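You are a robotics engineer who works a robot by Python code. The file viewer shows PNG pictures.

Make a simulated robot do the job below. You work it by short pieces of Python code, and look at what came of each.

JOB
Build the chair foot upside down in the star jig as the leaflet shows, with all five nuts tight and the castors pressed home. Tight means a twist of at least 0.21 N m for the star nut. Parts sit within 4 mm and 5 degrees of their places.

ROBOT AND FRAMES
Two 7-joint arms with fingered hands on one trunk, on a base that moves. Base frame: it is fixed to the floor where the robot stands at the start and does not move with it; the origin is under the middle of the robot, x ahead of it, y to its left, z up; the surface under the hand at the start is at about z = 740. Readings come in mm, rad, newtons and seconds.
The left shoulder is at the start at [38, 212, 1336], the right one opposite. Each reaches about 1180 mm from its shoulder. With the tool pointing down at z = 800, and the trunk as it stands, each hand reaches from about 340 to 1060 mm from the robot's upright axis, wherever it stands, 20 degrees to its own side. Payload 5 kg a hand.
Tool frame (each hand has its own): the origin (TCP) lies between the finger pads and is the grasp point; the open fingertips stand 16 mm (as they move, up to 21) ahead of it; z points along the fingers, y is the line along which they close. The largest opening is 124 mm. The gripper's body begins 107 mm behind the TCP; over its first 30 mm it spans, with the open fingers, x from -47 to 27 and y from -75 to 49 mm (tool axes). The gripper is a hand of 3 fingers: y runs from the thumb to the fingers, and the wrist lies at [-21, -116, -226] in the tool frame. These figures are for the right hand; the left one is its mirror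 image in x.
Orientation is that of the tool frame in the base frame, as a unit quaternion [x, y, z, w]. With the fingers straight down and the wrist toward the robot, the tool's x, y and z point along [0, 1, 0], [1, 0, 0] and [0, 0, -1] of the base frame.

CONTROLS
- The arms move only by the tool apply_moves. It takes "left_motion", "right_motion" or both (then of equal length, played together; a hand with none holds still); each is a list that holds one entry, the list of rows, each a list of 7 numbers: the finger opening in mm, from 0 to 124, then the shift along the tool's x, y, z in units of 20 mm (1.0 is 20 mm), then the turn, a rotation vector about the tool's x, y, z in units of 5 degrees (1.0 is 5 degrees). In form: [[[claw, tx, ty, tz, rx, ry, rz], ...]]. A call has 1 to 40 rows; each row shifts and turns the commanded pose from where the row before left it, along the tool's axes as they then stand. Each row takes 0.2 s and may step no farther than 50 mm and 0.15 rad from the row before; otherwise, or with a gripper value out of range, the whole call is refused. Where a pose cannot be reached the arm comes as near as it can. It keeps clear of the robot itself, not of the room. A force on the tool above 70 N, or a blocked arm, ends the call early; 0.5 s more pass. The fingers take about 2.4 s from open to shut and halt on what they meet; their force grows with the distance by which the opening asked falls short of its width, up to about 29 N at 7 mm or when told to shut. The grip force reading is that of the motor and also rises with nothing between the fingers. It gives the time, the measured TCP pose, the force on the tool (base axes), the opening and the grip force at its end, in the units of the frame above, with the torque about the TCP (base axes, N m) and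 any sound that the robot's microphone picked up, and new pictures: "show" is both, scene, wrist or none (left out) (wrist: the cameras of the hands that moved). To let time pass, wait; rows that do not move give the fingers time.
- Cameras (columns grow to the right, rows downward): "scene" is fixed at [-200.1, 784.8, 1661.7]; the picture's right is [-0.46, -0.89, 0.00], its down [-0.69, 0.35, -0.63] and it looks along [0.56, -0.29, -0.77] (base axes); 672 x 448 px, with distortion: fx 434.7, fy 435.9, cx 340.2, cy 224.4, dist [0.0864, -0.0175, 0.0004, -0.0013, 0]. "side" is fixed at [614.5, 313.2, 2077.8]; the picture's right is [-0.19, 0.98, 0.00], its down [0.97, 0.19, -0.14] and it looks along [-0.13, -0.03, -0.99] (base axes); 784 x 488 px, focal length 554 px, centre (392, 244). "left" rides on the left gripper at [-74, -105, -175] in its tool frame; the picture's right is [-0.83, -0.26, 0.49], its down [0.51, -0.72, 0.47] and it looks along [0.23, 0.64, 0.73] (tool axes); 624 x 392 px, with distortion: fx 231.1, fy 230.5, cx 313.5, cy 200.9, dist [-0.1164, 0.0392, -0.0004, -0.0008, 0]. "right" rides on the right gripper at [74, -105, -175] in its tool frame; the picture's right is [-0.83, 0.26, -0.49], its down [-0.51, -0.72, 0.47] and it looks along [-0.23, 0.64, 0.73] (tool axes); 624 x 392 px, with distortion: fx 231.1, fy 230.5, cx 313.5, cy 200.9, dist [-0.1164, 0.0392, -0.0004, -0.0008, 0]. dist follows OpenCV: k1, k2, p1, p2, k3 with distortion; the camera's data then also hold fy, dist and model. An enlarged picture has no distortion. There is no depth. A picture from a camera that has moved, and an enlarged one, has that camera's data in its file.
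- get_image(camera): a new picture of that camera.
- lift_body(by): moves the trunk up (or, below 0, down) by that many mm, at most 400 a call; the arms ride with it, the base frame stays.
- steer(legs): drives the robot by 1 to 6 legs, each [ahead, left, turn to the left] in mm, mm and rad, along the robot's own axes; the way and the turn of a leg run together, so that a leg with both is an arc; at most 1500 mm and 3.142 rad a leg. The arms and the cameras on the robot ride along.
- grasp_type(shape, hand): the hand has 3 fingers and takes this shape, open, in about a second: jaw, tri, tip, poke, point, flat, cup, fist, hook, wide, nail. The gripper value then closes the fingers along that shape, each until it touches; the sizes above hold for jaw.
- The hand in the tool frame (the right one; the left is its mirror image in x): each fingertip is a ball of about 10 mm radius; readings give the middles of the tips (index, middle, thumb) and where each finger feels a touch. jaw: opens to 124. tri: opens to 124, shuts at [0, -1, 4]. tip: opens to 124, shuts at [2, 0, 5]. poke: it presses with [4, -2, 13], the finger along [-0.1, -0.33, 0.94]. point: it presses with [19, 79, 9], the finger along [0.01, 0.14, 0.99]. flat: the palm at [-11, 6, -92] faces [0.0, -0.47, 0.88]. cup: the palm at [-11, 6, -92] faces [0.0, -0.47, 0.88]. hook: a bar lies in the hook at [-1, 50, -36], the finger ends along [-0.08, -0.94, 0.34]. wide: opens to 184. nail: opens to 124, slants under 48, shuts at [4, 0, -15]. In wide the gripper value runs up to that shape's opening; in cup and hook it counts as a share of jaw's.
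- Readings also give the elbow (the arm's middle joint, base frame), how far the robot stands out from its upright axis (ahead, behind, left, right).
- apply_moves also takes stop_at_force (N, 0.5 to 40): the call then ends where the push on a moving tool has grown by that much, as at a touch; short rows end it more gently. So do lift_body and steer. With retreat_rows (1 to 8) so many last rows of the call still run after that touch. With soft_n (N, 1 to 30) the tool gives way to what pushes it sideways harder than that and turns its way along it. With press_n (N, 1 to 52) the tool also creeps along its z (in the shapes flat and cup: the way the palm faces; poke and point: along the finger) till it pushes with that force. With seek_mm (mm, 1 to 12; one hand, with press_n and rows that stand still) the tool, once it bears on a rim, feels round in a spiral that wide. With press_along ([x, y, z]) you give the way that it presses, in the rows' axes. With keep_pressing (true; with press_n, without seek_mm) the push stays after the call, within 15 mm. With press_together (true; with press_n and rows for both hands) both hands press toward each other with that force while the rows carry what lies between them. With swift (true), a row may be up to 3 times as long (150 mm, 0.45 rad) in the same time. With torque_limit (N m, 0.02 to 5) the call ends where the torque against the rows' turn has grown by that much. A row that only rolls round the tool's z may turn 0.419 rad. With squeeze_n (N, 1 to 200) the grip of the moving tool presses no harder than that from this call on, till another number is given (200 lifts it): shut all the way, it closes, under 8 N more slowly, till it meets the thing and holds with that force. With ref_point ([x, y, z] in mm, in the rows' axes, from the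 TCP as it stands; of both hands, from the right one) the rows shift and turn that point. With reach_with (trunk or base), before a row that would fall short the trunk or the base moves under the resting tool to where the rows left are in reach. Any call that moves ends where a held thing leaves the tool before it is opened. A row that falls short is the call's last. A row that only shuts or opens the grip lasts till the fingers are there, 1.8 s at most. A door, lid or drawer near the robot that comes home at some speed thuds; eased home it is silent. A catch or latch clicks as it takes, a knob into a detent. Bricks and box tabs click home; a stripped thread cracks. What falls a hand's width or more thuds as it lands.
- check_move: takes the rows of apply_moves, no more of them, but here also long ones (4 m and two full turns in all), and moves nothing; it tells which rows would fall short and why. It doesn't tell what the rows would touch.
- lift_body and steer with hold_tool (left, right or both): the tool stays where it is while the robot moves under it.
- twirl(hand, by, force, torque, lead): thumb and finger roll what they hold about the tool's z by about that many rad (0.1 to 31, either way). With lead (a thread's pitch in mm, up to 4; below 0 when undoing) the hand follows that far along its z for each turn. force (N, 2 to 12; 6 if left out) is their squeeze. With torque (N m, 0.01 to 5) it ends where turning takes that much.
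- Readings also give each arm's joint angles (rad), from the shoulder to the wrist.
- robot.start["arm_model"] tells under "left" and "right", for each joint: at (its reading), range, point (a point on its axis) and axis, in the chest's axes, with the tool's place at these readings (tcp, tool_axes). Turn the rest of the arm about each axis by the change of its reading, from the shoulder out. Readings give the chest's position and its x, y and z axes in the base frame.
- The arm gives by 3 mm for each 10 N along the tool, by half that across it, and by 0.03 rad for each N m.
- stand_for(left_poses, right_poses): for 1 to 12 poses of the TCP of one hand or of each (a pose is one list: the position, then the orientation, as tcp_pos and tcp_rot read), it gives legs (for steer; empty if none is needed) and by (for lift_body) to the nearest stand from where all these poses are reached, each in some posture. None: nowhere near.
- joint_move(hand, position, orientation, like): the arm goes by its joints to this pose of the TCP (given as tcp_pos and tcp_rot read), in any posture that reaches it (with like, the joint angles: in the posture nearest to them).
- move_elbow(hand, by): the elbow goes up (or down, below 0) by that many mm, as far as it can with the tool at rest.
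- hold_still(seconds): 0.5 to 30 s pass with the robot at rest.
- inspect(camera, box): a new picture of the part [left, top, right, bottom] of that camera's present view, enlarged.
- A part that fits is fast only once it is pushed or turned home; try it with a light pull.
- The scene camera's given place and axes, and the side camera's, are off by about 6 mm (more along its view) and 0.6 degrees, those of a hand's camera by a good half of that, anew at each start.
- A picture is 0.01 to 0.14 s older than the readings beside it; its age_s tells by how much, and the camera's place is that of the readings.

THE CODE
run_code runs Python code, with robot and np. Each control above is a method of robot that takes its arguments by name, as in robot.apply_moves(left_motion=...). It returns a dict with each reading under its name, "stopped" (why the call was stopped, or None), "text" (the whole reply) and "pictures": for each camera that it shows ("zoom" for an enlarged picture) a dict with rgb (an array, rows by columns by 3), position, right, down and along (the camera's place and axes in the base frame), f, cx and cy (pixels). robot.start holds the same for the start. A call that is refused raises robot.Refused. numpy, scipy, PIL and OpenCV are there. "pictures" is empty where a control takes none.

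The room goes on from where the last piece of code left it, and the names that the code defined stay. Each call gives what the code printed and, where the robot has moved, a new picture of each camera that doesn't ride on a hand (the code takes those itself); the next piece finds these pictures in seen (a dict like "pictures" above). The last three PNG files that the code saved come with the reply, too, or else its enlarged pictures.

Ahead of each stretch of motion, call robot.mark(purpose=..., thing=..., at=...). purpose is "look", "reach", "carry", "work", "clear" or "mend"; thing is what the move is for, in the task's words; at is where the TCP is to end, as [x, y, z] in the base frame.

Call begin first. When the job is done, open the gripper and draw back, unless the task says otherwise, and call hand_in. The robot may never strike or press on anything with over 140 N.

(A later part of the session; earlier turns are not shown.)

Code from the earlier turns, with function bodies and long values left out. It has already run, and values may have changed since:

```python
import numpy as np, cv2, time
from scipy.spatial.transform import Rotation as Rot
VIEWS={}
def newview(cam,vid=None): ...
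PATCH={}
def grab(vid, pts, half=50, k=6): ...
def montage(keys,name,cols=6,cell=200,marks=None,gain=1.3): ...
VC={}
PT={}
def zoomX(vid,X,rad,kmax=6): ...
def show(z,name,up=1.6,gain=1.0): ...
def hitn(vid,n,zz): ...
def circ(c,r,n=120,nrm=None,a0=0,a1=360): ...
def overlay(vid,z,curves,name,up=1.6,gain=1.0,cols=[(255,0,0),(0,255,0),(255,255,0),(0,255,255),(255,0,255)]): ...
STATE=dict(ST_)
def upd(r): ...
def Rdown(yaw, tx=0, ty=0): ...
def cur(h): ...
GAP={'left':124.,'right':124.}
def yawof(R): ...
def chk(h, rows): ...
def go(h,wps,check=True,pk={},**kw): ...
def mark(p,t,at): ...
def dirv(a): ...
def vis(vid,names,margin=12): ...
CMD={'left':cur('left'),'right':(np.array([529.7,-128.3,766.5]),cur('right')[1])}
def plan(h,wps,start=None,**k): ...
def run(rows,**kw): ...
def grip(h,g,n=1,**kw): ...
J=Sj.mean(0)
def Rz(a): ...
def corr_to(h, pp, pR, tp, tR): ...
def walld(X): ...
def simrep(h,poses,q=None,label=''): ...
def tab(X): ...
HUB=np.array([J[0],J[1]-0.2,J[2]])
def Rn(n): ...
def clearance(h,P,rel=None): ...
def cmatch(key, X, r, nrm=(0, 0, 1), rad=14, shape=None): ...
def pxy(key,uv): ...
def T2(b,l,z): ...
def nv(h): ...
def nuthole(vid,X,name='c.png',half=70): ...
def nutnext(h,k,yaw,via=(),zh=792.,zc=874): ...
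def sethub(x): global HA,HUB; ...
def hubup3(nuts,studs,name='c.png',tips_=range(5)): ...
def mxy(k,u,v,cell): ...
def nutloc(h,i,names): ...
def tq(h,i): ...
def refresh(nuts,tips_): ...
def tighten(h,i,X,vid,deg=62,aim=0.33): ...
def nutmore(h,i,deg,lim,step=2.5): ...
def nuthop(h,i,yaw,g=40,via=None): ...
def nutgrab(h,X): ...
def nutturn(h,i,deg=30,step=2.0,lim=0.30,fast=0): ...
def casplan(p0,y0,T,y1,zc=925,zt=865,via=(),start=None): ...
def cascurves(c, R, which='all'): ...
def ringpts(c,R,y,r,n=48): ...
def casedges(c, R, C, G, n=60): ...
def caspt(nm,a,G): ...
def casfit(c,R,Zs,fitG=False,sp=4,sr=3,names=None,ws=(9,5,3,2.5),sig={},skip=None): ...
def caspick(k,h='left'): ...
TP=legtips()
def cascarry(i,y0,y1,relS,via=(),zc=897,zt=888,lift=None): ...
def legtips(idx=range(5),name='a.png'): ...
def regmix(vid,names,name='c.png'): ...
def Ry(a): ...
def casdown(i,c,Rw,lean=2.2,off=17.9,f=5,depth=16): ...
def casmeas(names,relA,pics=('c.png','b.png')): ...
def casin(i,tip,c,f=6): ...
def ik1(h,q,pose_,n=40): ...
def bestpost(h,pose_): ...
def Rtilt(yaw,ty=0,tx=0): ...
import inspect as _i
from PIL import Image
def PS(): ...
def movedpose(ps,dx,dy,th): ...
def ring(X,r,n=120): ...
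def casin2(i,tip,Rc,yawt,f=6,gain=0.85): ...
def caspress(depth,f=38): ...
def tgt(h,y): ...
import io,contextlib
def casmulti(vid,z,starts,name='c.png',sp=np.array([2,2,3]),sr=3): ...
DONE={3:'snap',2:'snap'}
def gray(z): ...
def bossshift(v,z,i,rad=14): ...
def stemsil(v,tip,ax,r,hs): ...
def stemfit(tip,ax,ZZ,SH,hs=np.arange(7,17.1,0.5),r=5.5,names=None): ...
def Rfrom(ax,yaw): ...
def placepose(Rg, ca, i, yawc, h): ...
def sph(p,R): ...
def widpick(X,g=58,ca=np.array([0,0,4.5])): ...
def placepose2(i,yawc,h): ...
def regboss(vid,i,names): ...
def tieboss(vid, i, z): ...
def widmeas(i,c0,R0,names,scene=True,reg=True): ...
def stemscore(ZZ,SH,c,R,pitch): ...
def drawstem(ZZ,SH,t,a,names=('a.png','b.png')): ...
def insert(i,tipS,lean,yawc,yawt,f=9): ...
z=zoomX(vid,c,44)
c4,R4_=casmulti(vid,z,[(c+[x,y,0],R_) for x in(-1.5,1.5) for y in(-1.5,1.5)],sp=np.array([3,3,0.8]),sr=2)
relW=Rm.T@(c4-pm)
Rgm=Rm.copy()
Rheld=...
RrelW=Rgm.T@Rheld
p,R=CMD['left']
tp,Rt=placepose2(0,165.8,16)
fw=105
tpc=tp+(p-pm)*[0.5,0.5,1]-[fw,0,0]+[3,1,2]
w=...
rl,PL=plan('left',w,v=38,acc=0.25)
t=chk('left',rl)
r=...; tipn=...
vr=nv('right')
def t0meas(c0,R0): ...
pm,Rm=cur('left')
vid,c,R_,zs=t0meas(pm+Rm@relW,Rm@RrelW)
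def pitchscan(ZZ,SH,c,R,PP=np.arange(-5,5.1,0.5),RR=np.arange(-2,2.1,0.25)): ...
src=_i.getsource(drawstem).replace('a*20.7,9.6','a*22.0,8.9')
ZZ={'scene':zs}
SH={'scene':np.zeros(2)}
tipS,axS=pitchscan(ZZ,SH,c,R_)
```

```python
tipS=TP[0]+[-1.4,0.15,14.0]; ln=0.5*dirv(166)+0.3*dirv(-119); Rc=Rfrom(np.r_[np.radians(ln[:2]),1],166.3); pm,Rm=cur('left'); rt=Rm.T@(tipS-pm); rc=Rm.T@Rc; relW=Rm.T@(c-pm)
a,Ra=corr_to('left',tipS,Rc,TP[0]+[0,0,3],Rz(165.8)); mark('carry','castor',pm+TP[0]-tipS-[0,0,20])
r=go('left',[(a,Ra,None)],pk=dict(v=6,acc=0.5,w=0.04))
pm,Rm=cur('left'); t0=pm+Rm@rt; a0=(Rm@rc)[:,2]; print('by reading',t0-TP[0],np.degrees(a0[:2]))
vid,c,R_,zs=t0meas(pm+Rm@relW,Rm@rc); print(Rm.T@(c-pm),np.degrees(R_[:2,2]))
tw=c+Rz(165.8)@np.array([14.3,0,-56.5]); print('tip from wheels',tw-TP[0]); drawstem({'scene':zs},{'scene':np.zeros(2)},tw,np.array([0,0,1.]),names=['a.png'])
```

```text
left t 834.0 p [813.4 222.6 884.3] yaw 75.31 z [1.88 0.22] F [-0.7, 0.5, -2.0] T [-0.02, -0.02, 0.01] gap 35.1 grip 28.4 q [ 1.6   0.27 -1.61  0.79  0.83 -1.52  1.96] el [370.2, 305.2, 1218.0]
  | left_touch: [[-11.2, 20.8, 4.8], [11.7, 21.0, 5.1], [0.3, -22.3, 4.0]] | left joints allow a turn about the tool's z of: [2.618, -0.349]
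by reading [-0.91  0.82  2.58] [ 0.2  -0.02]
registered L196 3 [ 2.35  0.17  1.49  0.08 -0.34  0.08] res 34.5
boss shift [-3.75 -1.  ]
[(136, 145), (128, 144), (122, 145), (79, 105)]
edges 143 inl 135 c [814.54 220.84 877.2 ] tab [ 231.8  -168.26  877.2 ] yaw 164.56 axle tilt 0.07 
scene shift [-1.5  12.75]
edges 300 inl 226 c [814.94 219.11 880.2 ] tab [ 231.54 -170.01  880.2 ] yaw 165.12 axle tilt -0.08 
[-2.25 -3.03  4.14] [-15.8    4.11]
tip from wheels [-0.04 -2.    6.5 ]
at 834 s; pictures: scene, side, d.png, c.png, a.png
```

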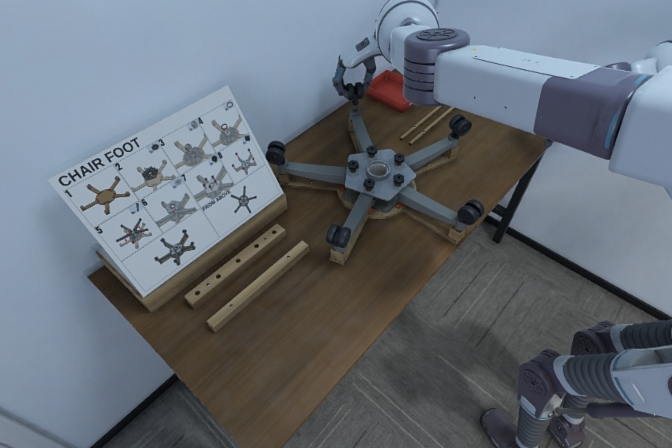

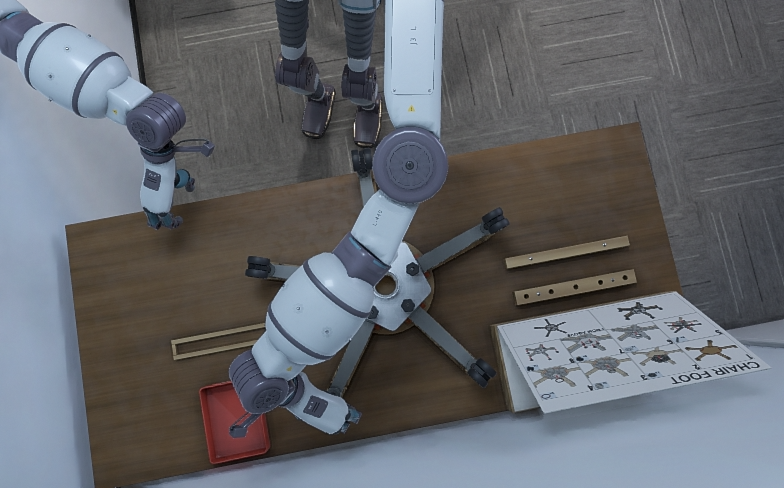

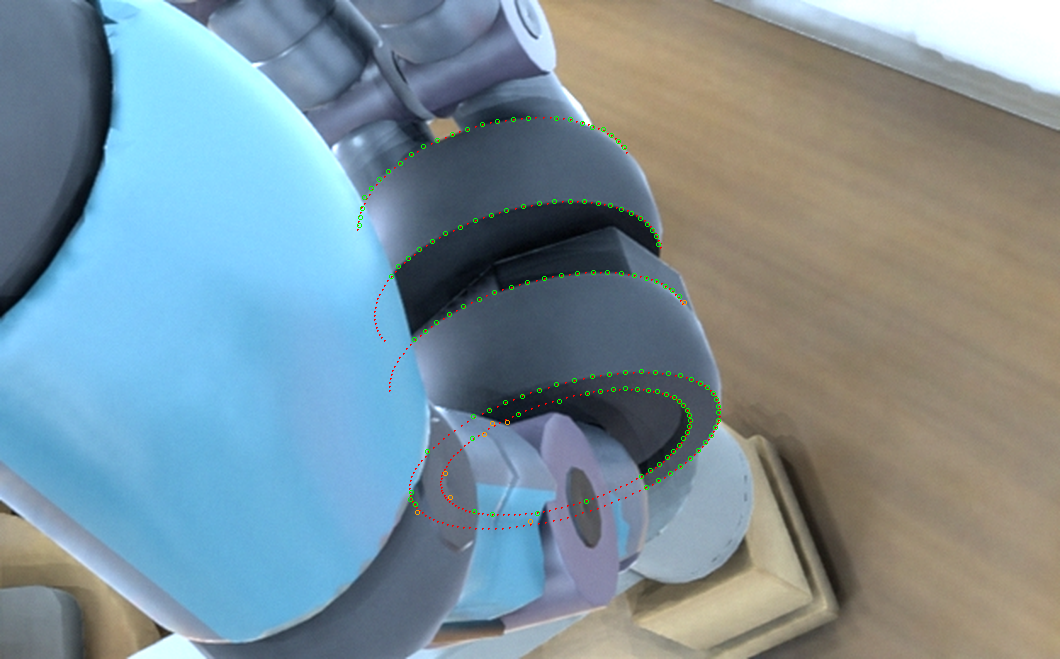

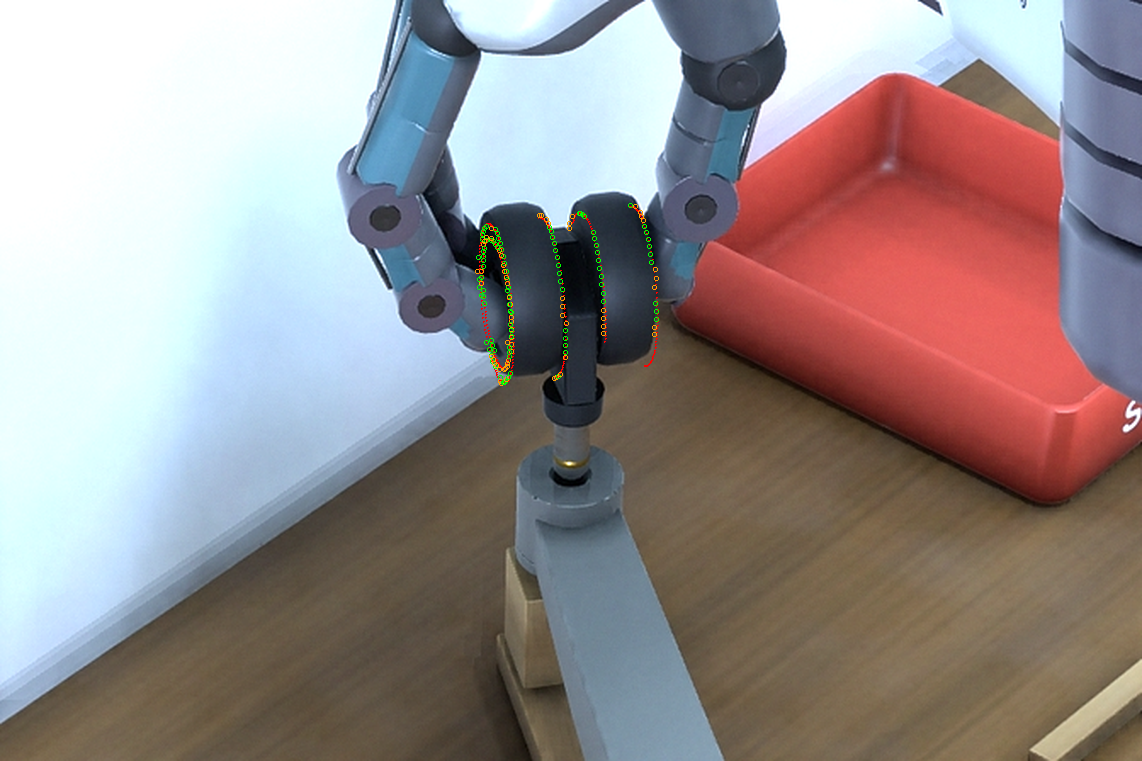

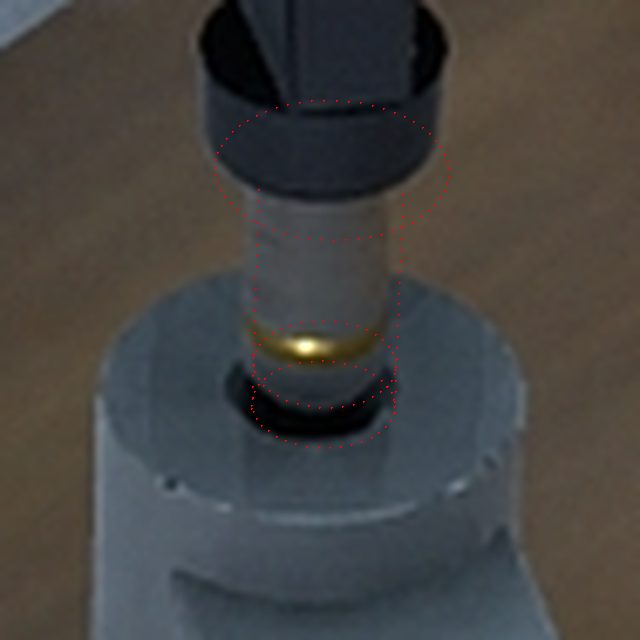

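```python
VC.pop('scene',None)
r=insert(0,TP[0]+[-0.8,0.3,2.5],(0,0),165.3,165.7)
newview('scene'); show(zoomX('scene',TP[0]+[0,0,25],26),'b.png',1.5,1.8)
```

```text
STOPPED: stopped in row 9 (left hand): the force on the tool changed by as much as was asked; the commanded pose now lies on the row's line, as far along as the tool got
left t 836.4 p [813.3 223.1 860.1] yaw 75.87 z [1.98 0.1 ] F [-0.6, 0.6, 2.3] T [-0.04, 0.01, 0.04] gap 35.3 grip 27.9 q [ 1.57  0.24 -1.6   0.72  0.81 -1.49  1.96] el [368.8, 289.2, 1205.5]
  | left_touch: [[-11.3, 21.1, 4.8], [11.9, 20.3, 5.0], [0.8, -22.2, 4.5]] | left joints allow a turn about the tool's z of: [2.443, -0.175] | heard: snap | stopped in row 9 (left hand): the force on the tool changed by as much as was asked; the commanded pose now lies on the row's line, as far along as the tool got
snap tip by reading [ -0.81   0.52 -21.73] [[-11.8, 28.2, 4.8], [12.1, 28.2, 5.3], [0.6, -30.8, 3.0]]
at 836 s; pictures: scene, side, b.png
```

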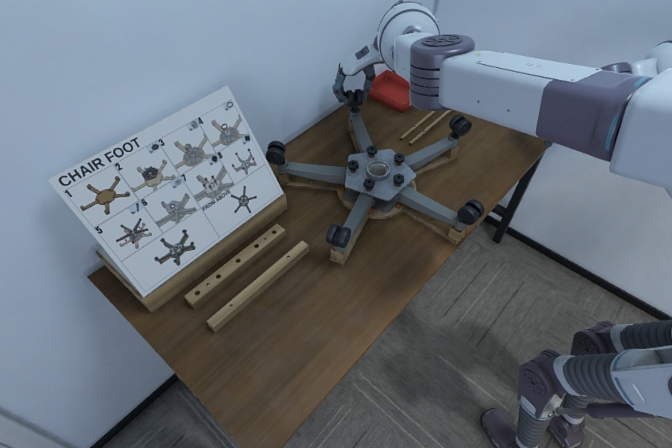

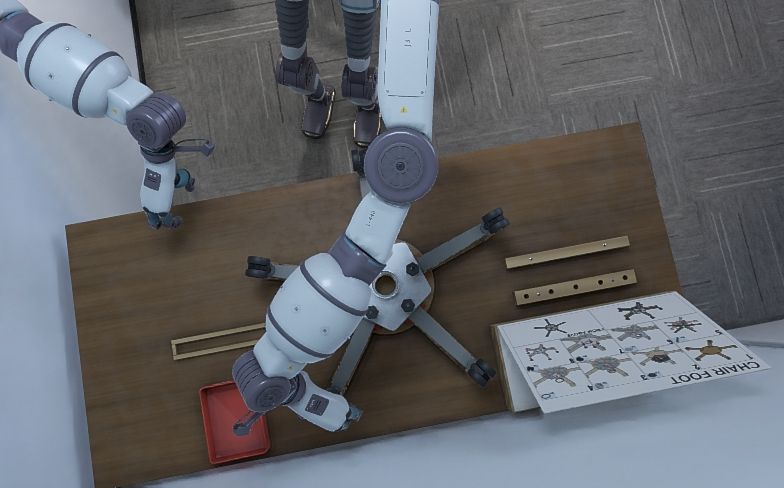

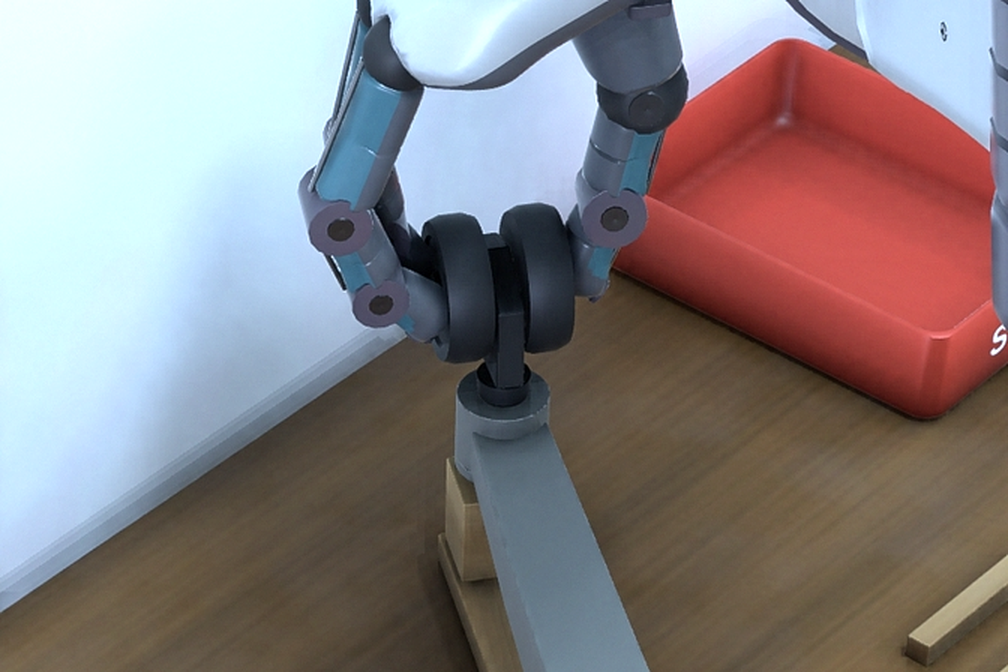

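```python
DONE[0]='snap'
newview('side'); newview('scene')
NOM={i:np.r_[(J+270*dirv(57.38-72-72*i))[:2],817.2] for i in range(5)}
ims=[]
for i in (3,4,1):
    yc=57.38-72-72*i+180; c0=TP[i]+Rz(yc)@np.array([-14.3,0,36.]); z1=zoomX('side',c0,30); z2=zoomX('scene',c0,30)
    c,R_,_=casfit(c0,Rz(yc),{'side':z1,'scene':z2},sp=np.array([3,3,1.5]),sr=3,ws=(10,6,4,3),names=['s%d.png'%i,'t%d.png'%i],sig={'scene':0.4,'side':0.4})
    yw=np.degrees(np.arctan2(R_[1,0],R_[0,0])); st=c+14.3*dirv(yw)
    print(i,'yaw off',round((yw-yc+180)%360-180,1),'stem - earlier tip',(st-TP[i]).round(1),'stem - jig place',(st-NOM[i])[:2].round(1))
    overlay('side',z1,[circ(TP[i],16.2),circ(NOM[i],16.2)],'u%d.png'%i,1.4,1.8)
W=Image.new('RGB',(1500,1000))
for k,i in enumerate((3,4,1)):
    for j,nm in enumerate(('u%d.png'%i,'t%d.png'%i)):
        im=Image.open(nm); W.paste(im.crop((im.width//2-250,im.height//2-250,im.width//2+250,im.height//2+250)),(k*500,j*500))
import os
for i in (3,4,1):
    for n_ in 'stu': os.remove('%s%d.png'%(n_,i))
W.save('a.png')
```

```text
edges 330 inl 309 c [355.91 507.91 853.09] tab [-90.62 266.25 853.09] yaw -50.36 axle tilt -0.48 
3 yaw off 0.3 stem - earlier tip [ 0.9 -0.4 35.9] stem - jig place [-1.  -4.8]
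edges 336 inl 313 c [689.89 532.71 853.58] tab [229.42 167.59 853.58] yaw -121.76 axle tilt -0.40 
4 yaw off 0.9 stem - earlier tip [-0.1 -0.4 36.4] stem - jig place [-0.5  0.1]
edges 348 inl 330 c [557.12   8.65 853.51] tab [ -85.26 -272.    853.51] yaw 93.36 axle tilt 0.57 
1 yaw off -0.0 stem - earlier tip [ 0.   0.4 36.3] stem - jig place [ 3.  -0.6]
at 836 s; pictures: a.png
```

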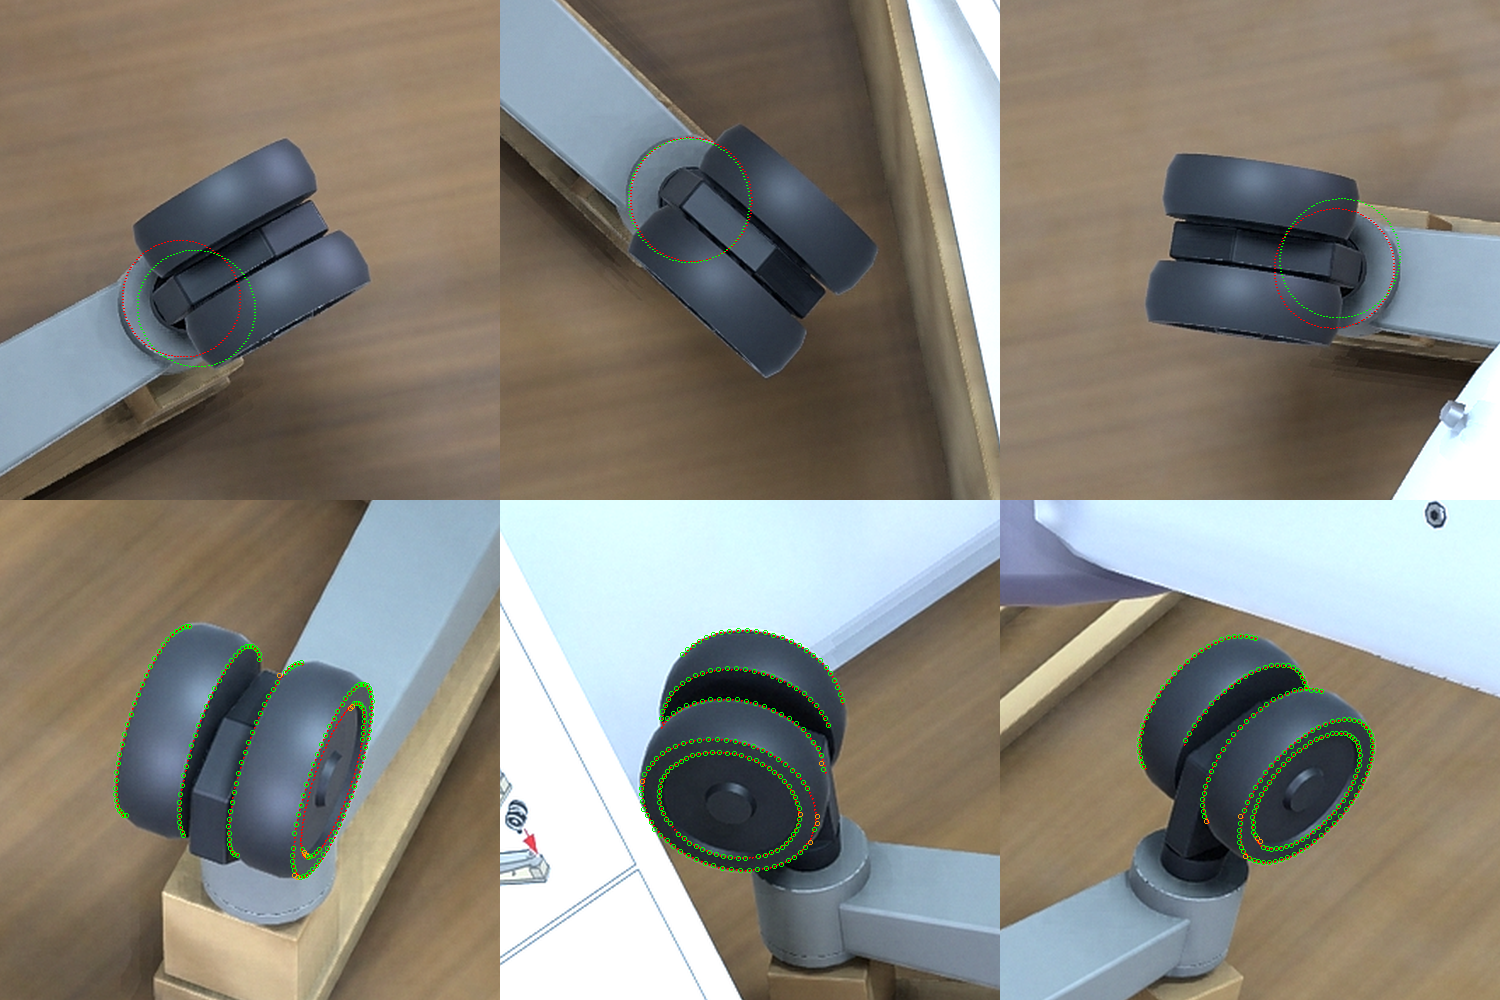

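```python
C3=np.array([355.9,507.9,853.1]); Rg=Rdown(39.6); p,R=CMD['left']; hov=C3-Rg@np.array([0,-2,4.5])+[0,0,46]
wl=[(p+[0,0,25],None,None,10),(p+[0,0,58],None,None,30),(np.r_[(0.45*p+0.55*hov)[:2],925],Rdown(56),60,80),(hov+[25,-16,14],Rg,60,20),(hov,Rg,60)]
GAP0=GAP['left']; GAP['left']=58.; rl,PL=plan('left',wl,v=40,acc=0.25); GAP['left']=GAP0
t=chk('left',rl); print(len(rl),t,clearance('left',PL)); simrep('left',PL); assert 'every' in t
mark('clear','castor',p+[0,0,58]); r=grip('left',58,1)
if STATE['left_finger_gap']>52 and np.linalg.norm(STATE['left_wrist_force'])<3:
    mark('mend','chair foot',hov); rl,PL=plan('left',wl,v=40,acc=0.25); r=run({'left':rl})
    vid=nv('left'); z=zoomX(vid,C3,44); c,R_=casmulti(vid,z,[(C3+[x,y,0],Rz(-50.4)) for x in(-2,0,2) for y in(-2,0,2)],sp=np.array([4,4,0.8]),sr=2); print(c-C3,cur('left')[1].T@(c-cur('left')[0]))
```

```text
18 every row is in reach (67, 'back', 0, 0)
 side wall: elbow 860 wrist 552; back wall wrist 220; elbow zmin 1209; joint margin 0.28 (j4); err 0.0 end q [ 1.51  1.59 -1.78  2.24  0.51 -1.14  1.72] elbow [ -66.  688. 1322.]
left t 837.8 p [813.8 222.5 858.3] yaw 75.65 z [1.98 0.1 ] F [-0.6, 0.0, 0.8] T [0.0, 0.01, -0.03] gap 57.7 grip 0.1 q [ 1.57  0.24 -1.6   0.72  0.81 -1.49  1.96] el [368.3, 286.4, 1203.2]
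  | left_mean force: [-0.65, 0.73, 1.24] | right_mean force: [0.12, 0.0, -0.03] | left joints allow a turn about the tool's z of: [2.443, -0.175]
left t 841.8 p [357.  509.3 902.2] yaw 39.59 z [0.15 0.31] F [0.5, -0.9, 0.5] T [0.02, 0.01, 0.01] gap 59.1 grip 0.0 q [ 1.45  1.59 -1.72  2.24  0.5  -1.14  1.72] el [-64.3, 690.1, 1320.6]
  | left joints allow a turn about the tool's z of: [0.873, -1.571]
[(141, 153), (140, 153), (139, 151), (138, 151), (137, 147), (126, 140), (125, 136), (124, 144), (61, 81)]
edges 153 inl 140 c [355.6  506.82 853.74] tab [-91.31 265.35 853.74] yaw -50.48 axle tilt -0.17 
[-0.3  -1.08  0.64] [-1.15 -2.92 48.44]
at 842 s; pictures: scene, side, c.png
```

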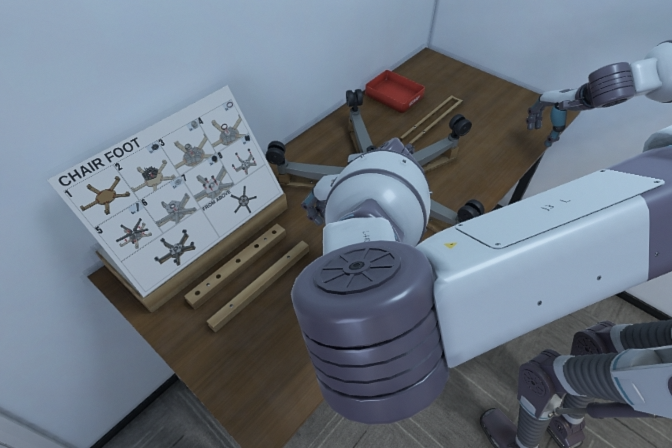

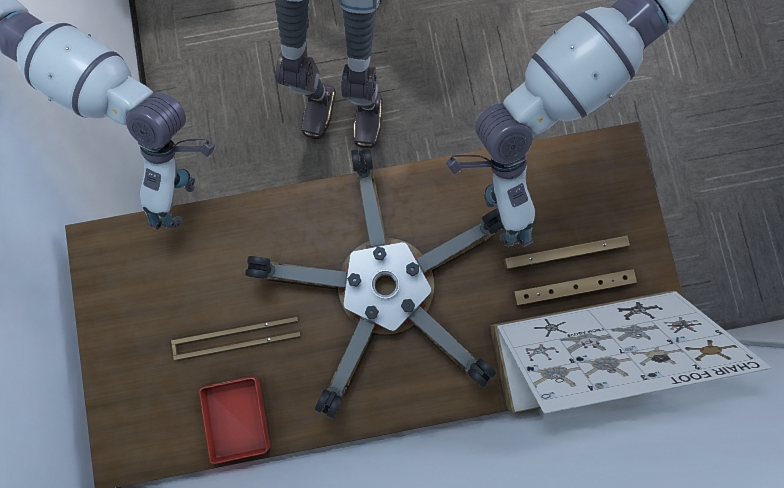

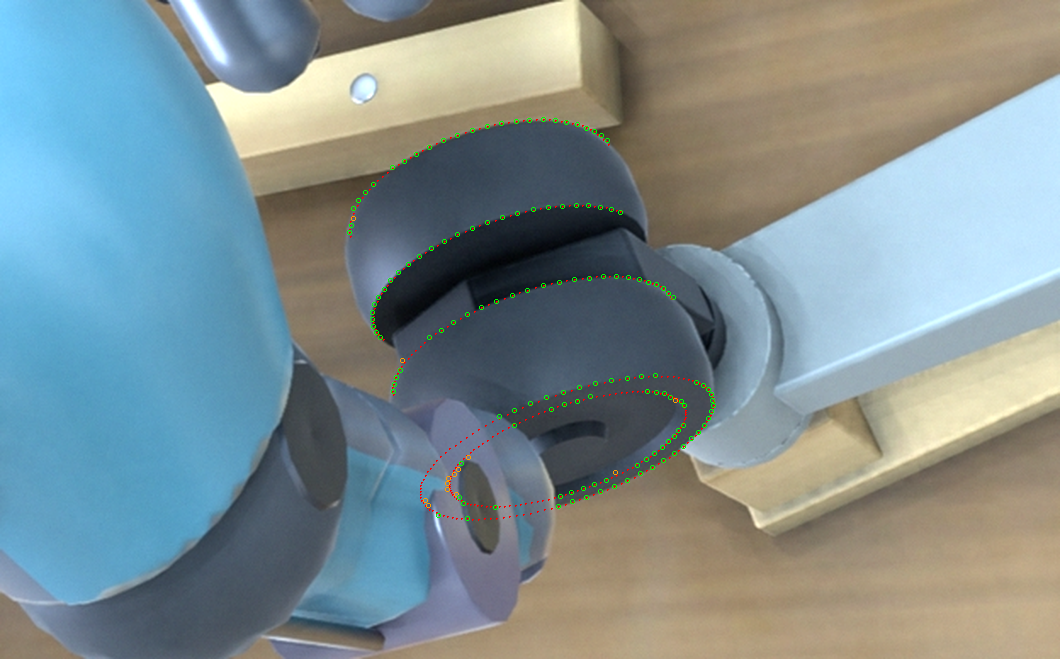

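```python
CP={}
def allcas(idx,both=True):
    newview('side'); newview('scene'); out={}
    for i in idx:
        yc=57.38-72-72*i+180; c0,R0=CP.get(i,(TP[i]+Rz(yc)@np.array([-14.3,0,36.]),Rz(yc))); c0=np.r_[c0[:2],853.3]; ZZ={'side':zoomX('side',c0,30)}
        if both: ZZ['scene']=zoomX('scene',c0,30)
        b=io.StringIO(); best=None
        for dx,dy in ((0,0),(1.5,0),(-1.5,0),(0,1.5),(0,3)):
            b=io.StringIO()
            with contextlib.redirect_stdout(b): c,R,_=casfit(c0+[dx,dy,0],R0,ZZ,sp=np.array([3,3,1.5 if both else 0.1]),sr=2,ws=(8,5,3),sig={'scene':0.4,'side':0.4})
            s=b.getvalue().split()
            if best is None or int(s[3])>best[0]: best=(int(s[3]),int(s[1]),c,R)
        n,m,c,R=best; CP[i]=(c,R); yw=np.degrees(np.arctan2(R[1,0],R[0,0])); st=c+14.3*dirv(yw); out[i]=(st-NOM[i])[:2]
        print(i,'%d/%d'%(n,m),'yaw off %.1f'%((yw-yc+180)%360-180),'axle over boss %.1f'%(c[2]-817.2),'stem - jig place',out[i].round(1),'%.1f'%np.linalg.norm(out[i]))
    return out
o0=allcas([0,1,2,4],both=False)
_mk=mark
def mark(p_,t_,a_): return _mk('mend','chair foot',a_)
r=widpick(c,g=60,ca=np.array([0,-2.0,4.5])); mark=_mk
o1=allcas([0,1,2,4],both=False)
```

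```text
0 138/156 yaw off -0.1 axle over boss 36.1 stem - jig place [ 2.1 -0.2] 2.1
1 138/146 yaw off -0.0 axle over boss 36.1 stem - jig place [ 3.  -0.2] 3.0
2 152/159 yaw off -2.7 axle over boss 36.1 stem - jig place [ 1.  -2.5] 2.7
4 133/149 yaw off 0.7 axle over boss 36.1 stem - jig place [-0.5  0.1] 0.5
left t 843.9 p [359.2 509.6 859.6] yaw 39.59 z [0.1  0.21] F [0.7, 0.3, 0.5] T [-0.02, 0.0, 0.0] gap 59.1 grip 0.0 q [ 1.39  1.54 -1.75  2.19  0.42 -1.1   1.8 ] el [-44.7, 688.8, 1311.5]
  | left joints allow a turn about the tool's z of: [0.873, -1.571]
left t 845.9 p [359.  509.1 859.3] yaw 39.59 z [0.1  0.21] F [-0.3, -0.6, -0.2] T [-0.01, 0.02, 0.0] gap 35.8 grip 27.7 q [ 1.39  1.54 -1.75  2.19  0.42 -1.1   1.8 ] el [-44.7, 688.8, 1311.5]
  | left_mean force: [0.12, -0.18, -0.05] | left_touch: [[-10.9, 19.6, 4.6], [13.3, 18.9, 4.6], [-0.3, -25.1, 3.0]] | right_mean force: [0.03, 0.04, 0.01] | left joints allow a turn about the tool's z of: [0.873, -1.571]
[[-12.3, 25.0, 5.4], [12.7, 26.2, 5.2], [0.5, -32.4, 3.2]] castor in tool [ 0.39 -4.09  5.54]
0 136/159 yaw off -0.2 axle over boss 36.1 stem - jig place [ 1.7 -0. ] 1.7
1 136/146 yaw off -0.0 axle over boss 36.1 stem - jig place [ 3.  -0.1] 3.0
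2 147/152 yaw off -3.0 axle over boss 36.1 stem - jig place [ 0.8 -2.5] 2.6
4 129/138 yaw off 0.8 axle over boss 36.1 stem - jig place [-0.5  0. ] 0.5
at 846 s; pictures: scene, side, 1796_zoom.png, 1797_zoom.png, 1798_zoom.png
```

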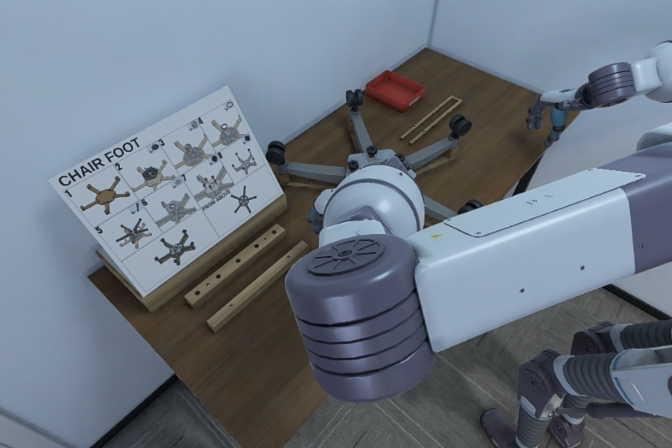

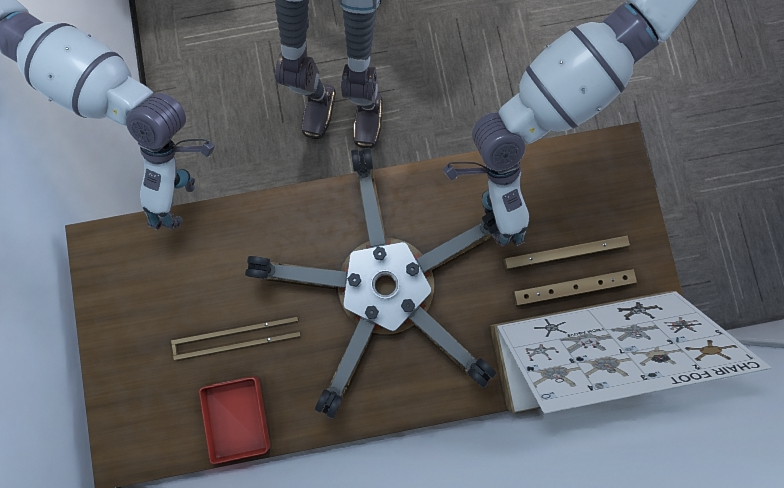

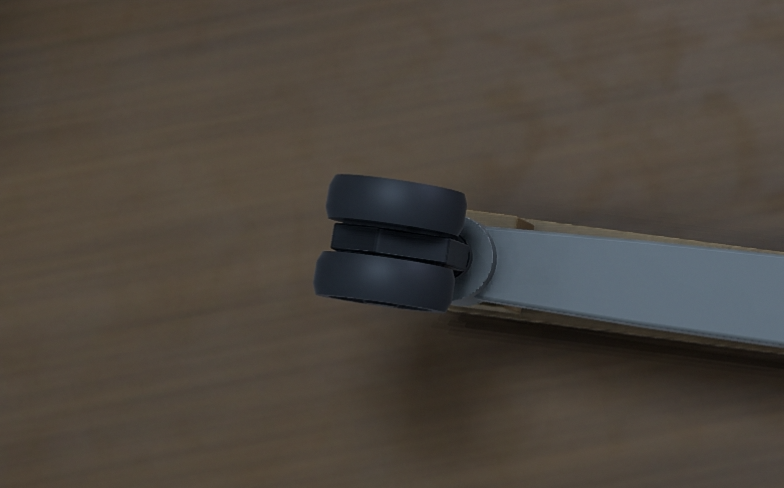

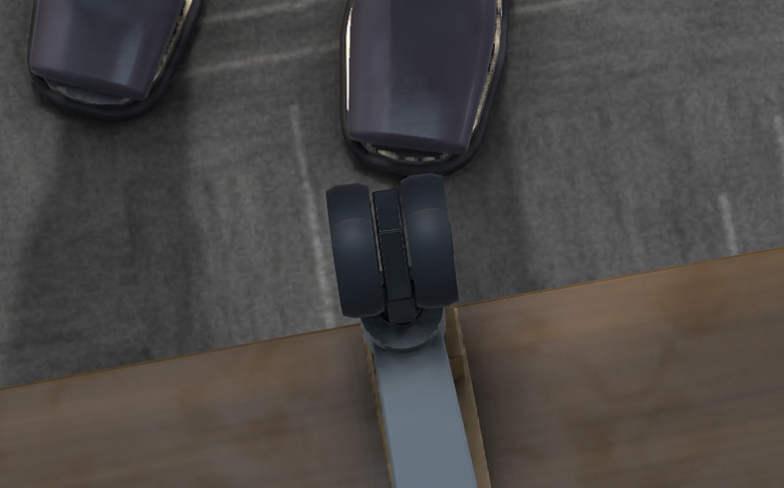

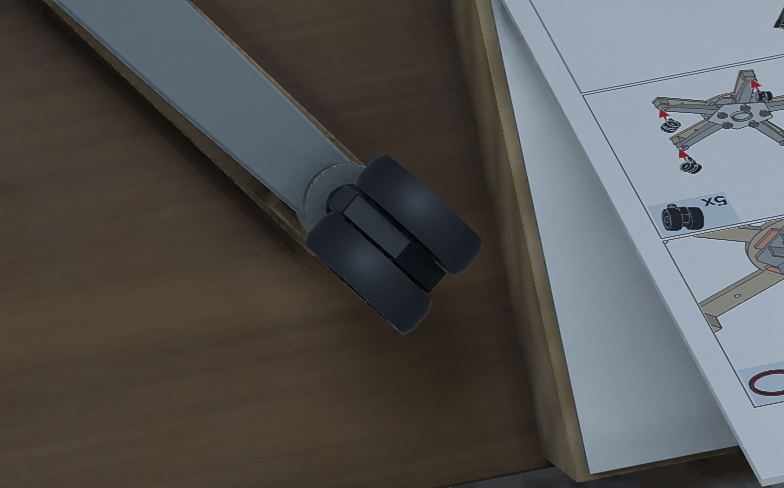

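```python
newview('side'); zA=zoomX('side',HUB+200*dirv(129.8)+[0,0,62],40)
p,R=CMD['left']; pm,_=cur('left'); d=np.array([0.7,4.6,0]); mark('mend','chair foot',pm+[0.4,2.8,0])
r=go('left',[(p+d,None,None)],pk=dict(v=1.6,acc=1.0),stop_at_force=15); print(cur('left')[0]-pm,STATE['left_fingertips'])
o2=allcas([0,1,2,4],both=False)
zB=zoomX('side',HUB+200*dirv(129.8)+[0,0,62],40)
W=Image.new('RGB',(784,976)); 
for k,z in enumerate((zA,zB)): W.paste(overlay('side',z,[circ(TP[3],16.2),circ(NOM[3],16.2)],'a.png',1.0,1.8),(0,488*k))
W.save('a.png')
```

```text
left t 846.9 p [359.5 511.3 859. ] yaw 39.33 z [-0.1   0.05] F [0.4, -3.9, 0.4] T [-0.05, 0.04, -0.04] gap 35.1 grip 27.6 q [ 1.39  1.54 -1.75  2.18  0.43 -1.1   1.79] el [-44.7, 688.8, 1311.5]
  | left_touch: [[-12.2, 17.6, 5.0], [12.4, 17.0, 5.0], [0.1, -26.2, 4.2]] | left joints allow a turn about the tool's z of: [0.873, -1.571]
[ 0.5  2.2 -0.3] [[-12.3, 25.0, 5.4], [13.4, 25.1, 4.4], [0.5, -32.4, 3.2]]
0 134/157 yaw off -0.4 axle over boss 36.1 stem - jig place [1.8 0. ] 1.8
1 138/146 yaw off -0.2 axle over boss 36.1 stem - jig place [2.3 0.7] 2.4
2 118/120 yaw off -2.9 axle over boss 36.1 stem - jig place [ 0.7 -0.9] 1.2
4 132/149 yaw off 0.7 axle over boss 36.1 stem - jig place [0.6 1.4] 1.5
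at 847 s; pictures: scene, side, a.png
```

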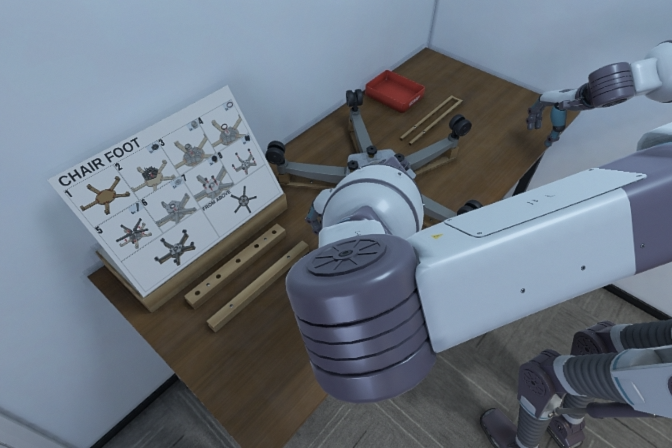

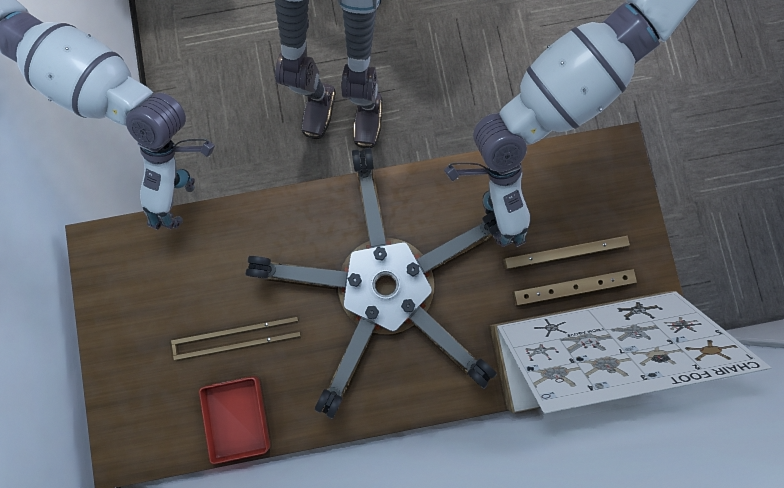

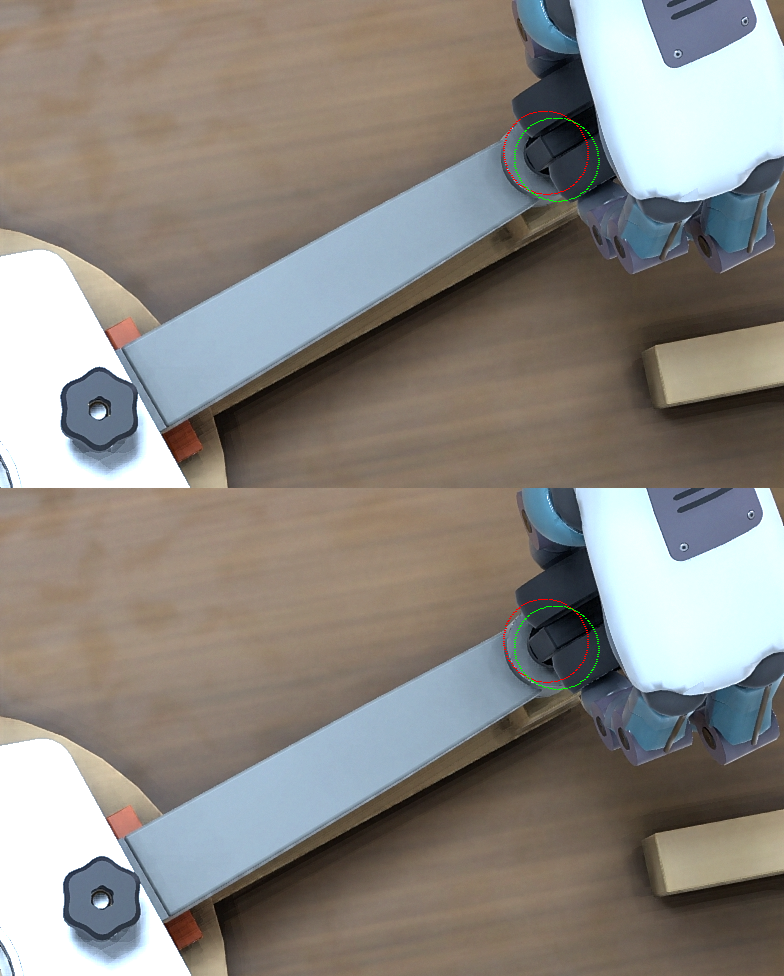

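```python
p,R=CMD['left']; r=go('left',[(p+[-0.4,1.2,0],None,None)],pk=dict(v=1.6,acc=1.0),stop_at_force=15)
o3=allcas([1,4],both=False)
p,R=CMD['left']; rest=np.array([330,600,1000.]); wl=[(p+[0,-1.5,25],None,None,10),(p+[0,-1.5,62],None,None,30),(rest,Rdown(15),70)]
GAP0=GAP['left']; GAP['left']=62.
for rest in ([330,600,1000],[300,620,960],[260,680,950],[240,700,930]):
    wl[-1]=(np.array(rest,float),Rdown(25),70); rl,PL=plan('left',wl,v=36,acc=0.25); print(rest,len(rl),chk('left',rl),clearance('left',PL)); simrep('left',PL)
GAP['left']=GAP0
```

```text
left t 847.4 p [360.7 512.7 859.1] yaw 39.33 z [-0.1   0.05] F [0.2, -5.0, 0.1] T [-0.09, 0.02, -0.03] gap 34.9 grip 27.8 q [ 1.39  1.54 -1.75  2.18  0.43 -1.09  1.78] el [-45.4, 689.2, 1311.5]
  | left_touch: [[-11.6, 18.4, 5.2], [12.8, 18.8, 5.5], [0.2, -26.4, 4.8]] | left joints allow a turn about the tool's z of: [0.873, -1.571]
1 141/148 yaw off -0.9 axle over boss 36.1 stem - jig place [1.8 3. ] 3.5
4 125/148 yaw off 0.4 axle over boss 36.1 stem - jig place [0.9 0.8] 1.2
[330, 600, 1000] 9 every row is in reach (159, 'leaflet', 0, 0)
 side wall: elbow 1379 wrist 1051; back wall wrist 558; elbow zmin 1314; joint margin 0.26 (j4); err 0.0 end q [ 1.49  1.87 -1.57  2.2   0.85 -0.84  1.1 ] elbow [-187.  677. 1376.]
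[300, 620, 960] 9 every row is in reach (160, 'leaflet', 0, 0)
 side wall: elbow 1379 wrist 1051; back wall wrist 563; elbow zmin 1314; joint margin 0.26 (j4); err 0.0 end q [ 1.42  1.91 -1.63  2.18  0.75 -0.72  1.16] elbow [-200.  673. 1387.]
[260, 680, 950] 10 every row is in reach (160, 'leaflet', 0, 0)
 side wall: elbow 1380 wrist 1051; back wall wrist 563; elbow zmin 1314; joint margin 0.27 (j4); err 0.0 end q [ 1.35  1.99 -1.64  2.09  0.81 -0.54  1.06] elbow [-228.  662. 1413.]
[240, 700, 930] 11 every row is in reach (160, 'leaflet', 0, 0)
 side wall: elbow 1380 wrist 1051; back wall wrist 563; elbow zmin 1314; joint margin 0.27 (j4); err 0.0 end q [ 1.3   2.   -1.67  2.05  0.76 -0.46  1.09] elbow [-229.  660. 1421.]
at 847 s; pictures: scene, side, 1816_zoom.png, 1817_zoom.png
```

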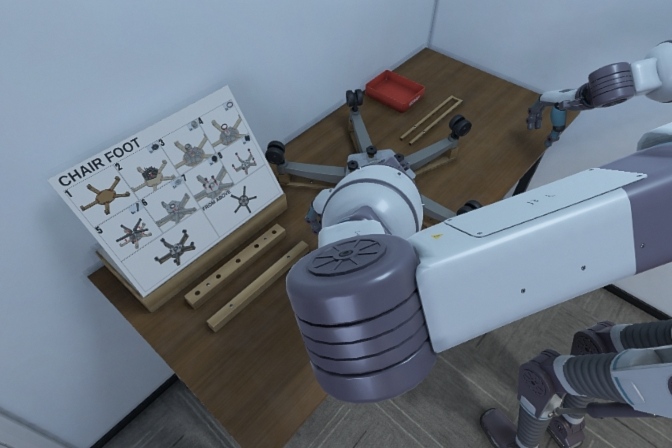

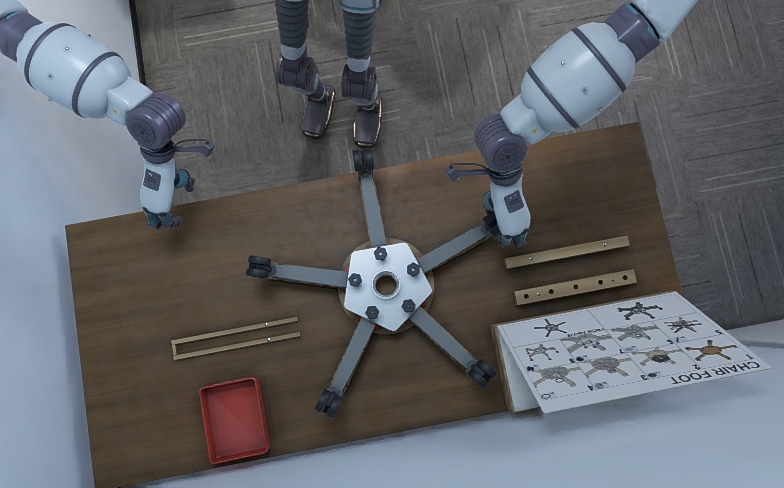

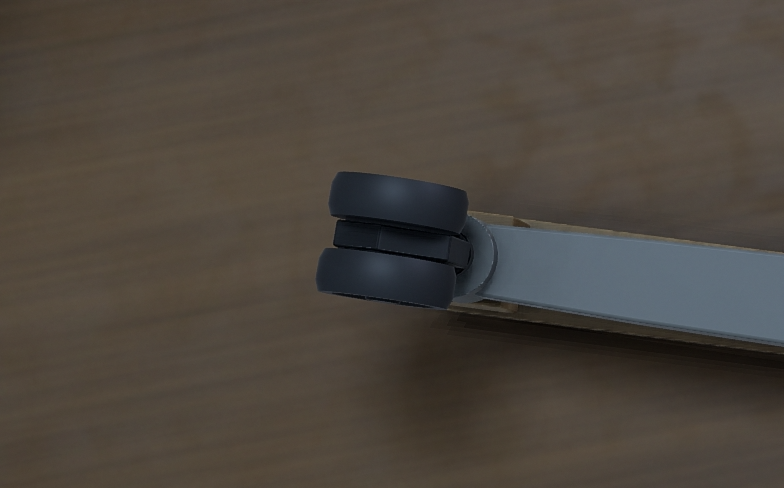

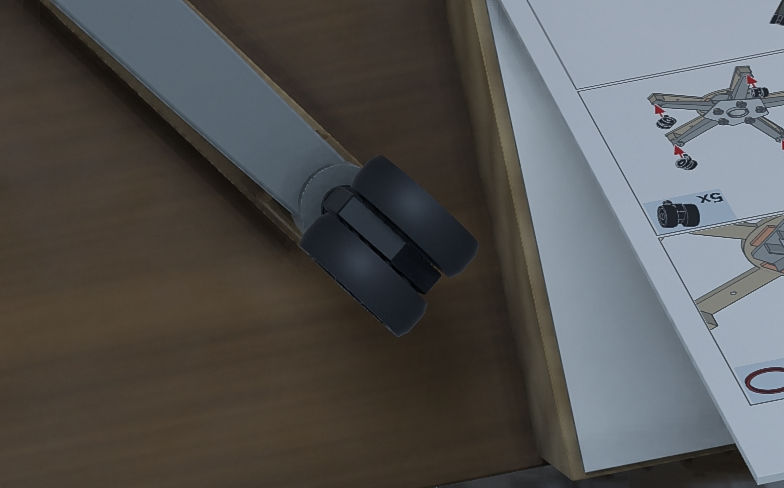

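```python
def footpose(name='a.png'):
    newview('side'); K=grab('side',vis('side',['w%d'%i for i in range(5)]),half=64); M={}; P=[];Q=[]
    for k in K:
        X=PT[k[1]]; M[k]=cmatch(k,X,4.3,rad=12)[0]; P.append(X[:2]); Q.append(hitn('side',pxy(k,M[k]),X[2])[:2])
    P=np.array(P);Q=np.array(Q); print('nut shifts',(Q-P).round(1).tolist(),'nut centre - jig centre',(Q.mean(0)-J[:2]).round(2))
    out={}
    for i in range(5):
        X=TP[i]+[0.3,1.3,0]; PT['_t']=X; k=grab('side',vis('side',['_t']),half=64)[0]; PT.pop('_t'); k2=('side','_t%d'%i); PATCH[k2]=PATCH[k]
        a=57.38-72-72*i+180; sh=circ(X,16.2,41,a0=a-62,a1=a+62)
        uv,s=cmatch(k2,X,16.2,rad=7,shape=sh); K.append(k2); M[k2]=uv; out[i]=hitn('side',pxy(k2,uv),817.2); d=(out[i]-NOM[i])[:2]
        print(i,'boss - earlier',(out[i]-TP[i])[:2].round(1),'boss - jig place',d.round(1),'%.1f'%np.linalg.norm(d))
    montage(K,name,cols=5,cell=240,marks=M,gain=1.5); return out
o=footpose()
```

```text
nut shifts [[0.8, 0.5], [0.0, 1.3], [0.6, 2.4], [1.8, 2.3], [2.1, 1.0]] nut centre - jig centre [1.51 0.37]
0 boss - earlier [-0.5  0.4] boss - jig place [2.  0.1] 2.0
1 boss - earlier [-1.1  1.9] boss - jig place [1.9 1. ] 2.1
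2 boss - earlier [0.  3.1] boss - jig place [0.6 0.5] 0.8
3 boss - earlier [2.2 2.8] boss - jig place [ 0.3 -1.7] 1.7
4 boss - earlier [1.3 0.5] boss - jig place [0.9 1. ] 1.3
at 847 s; pictures: a.png
```

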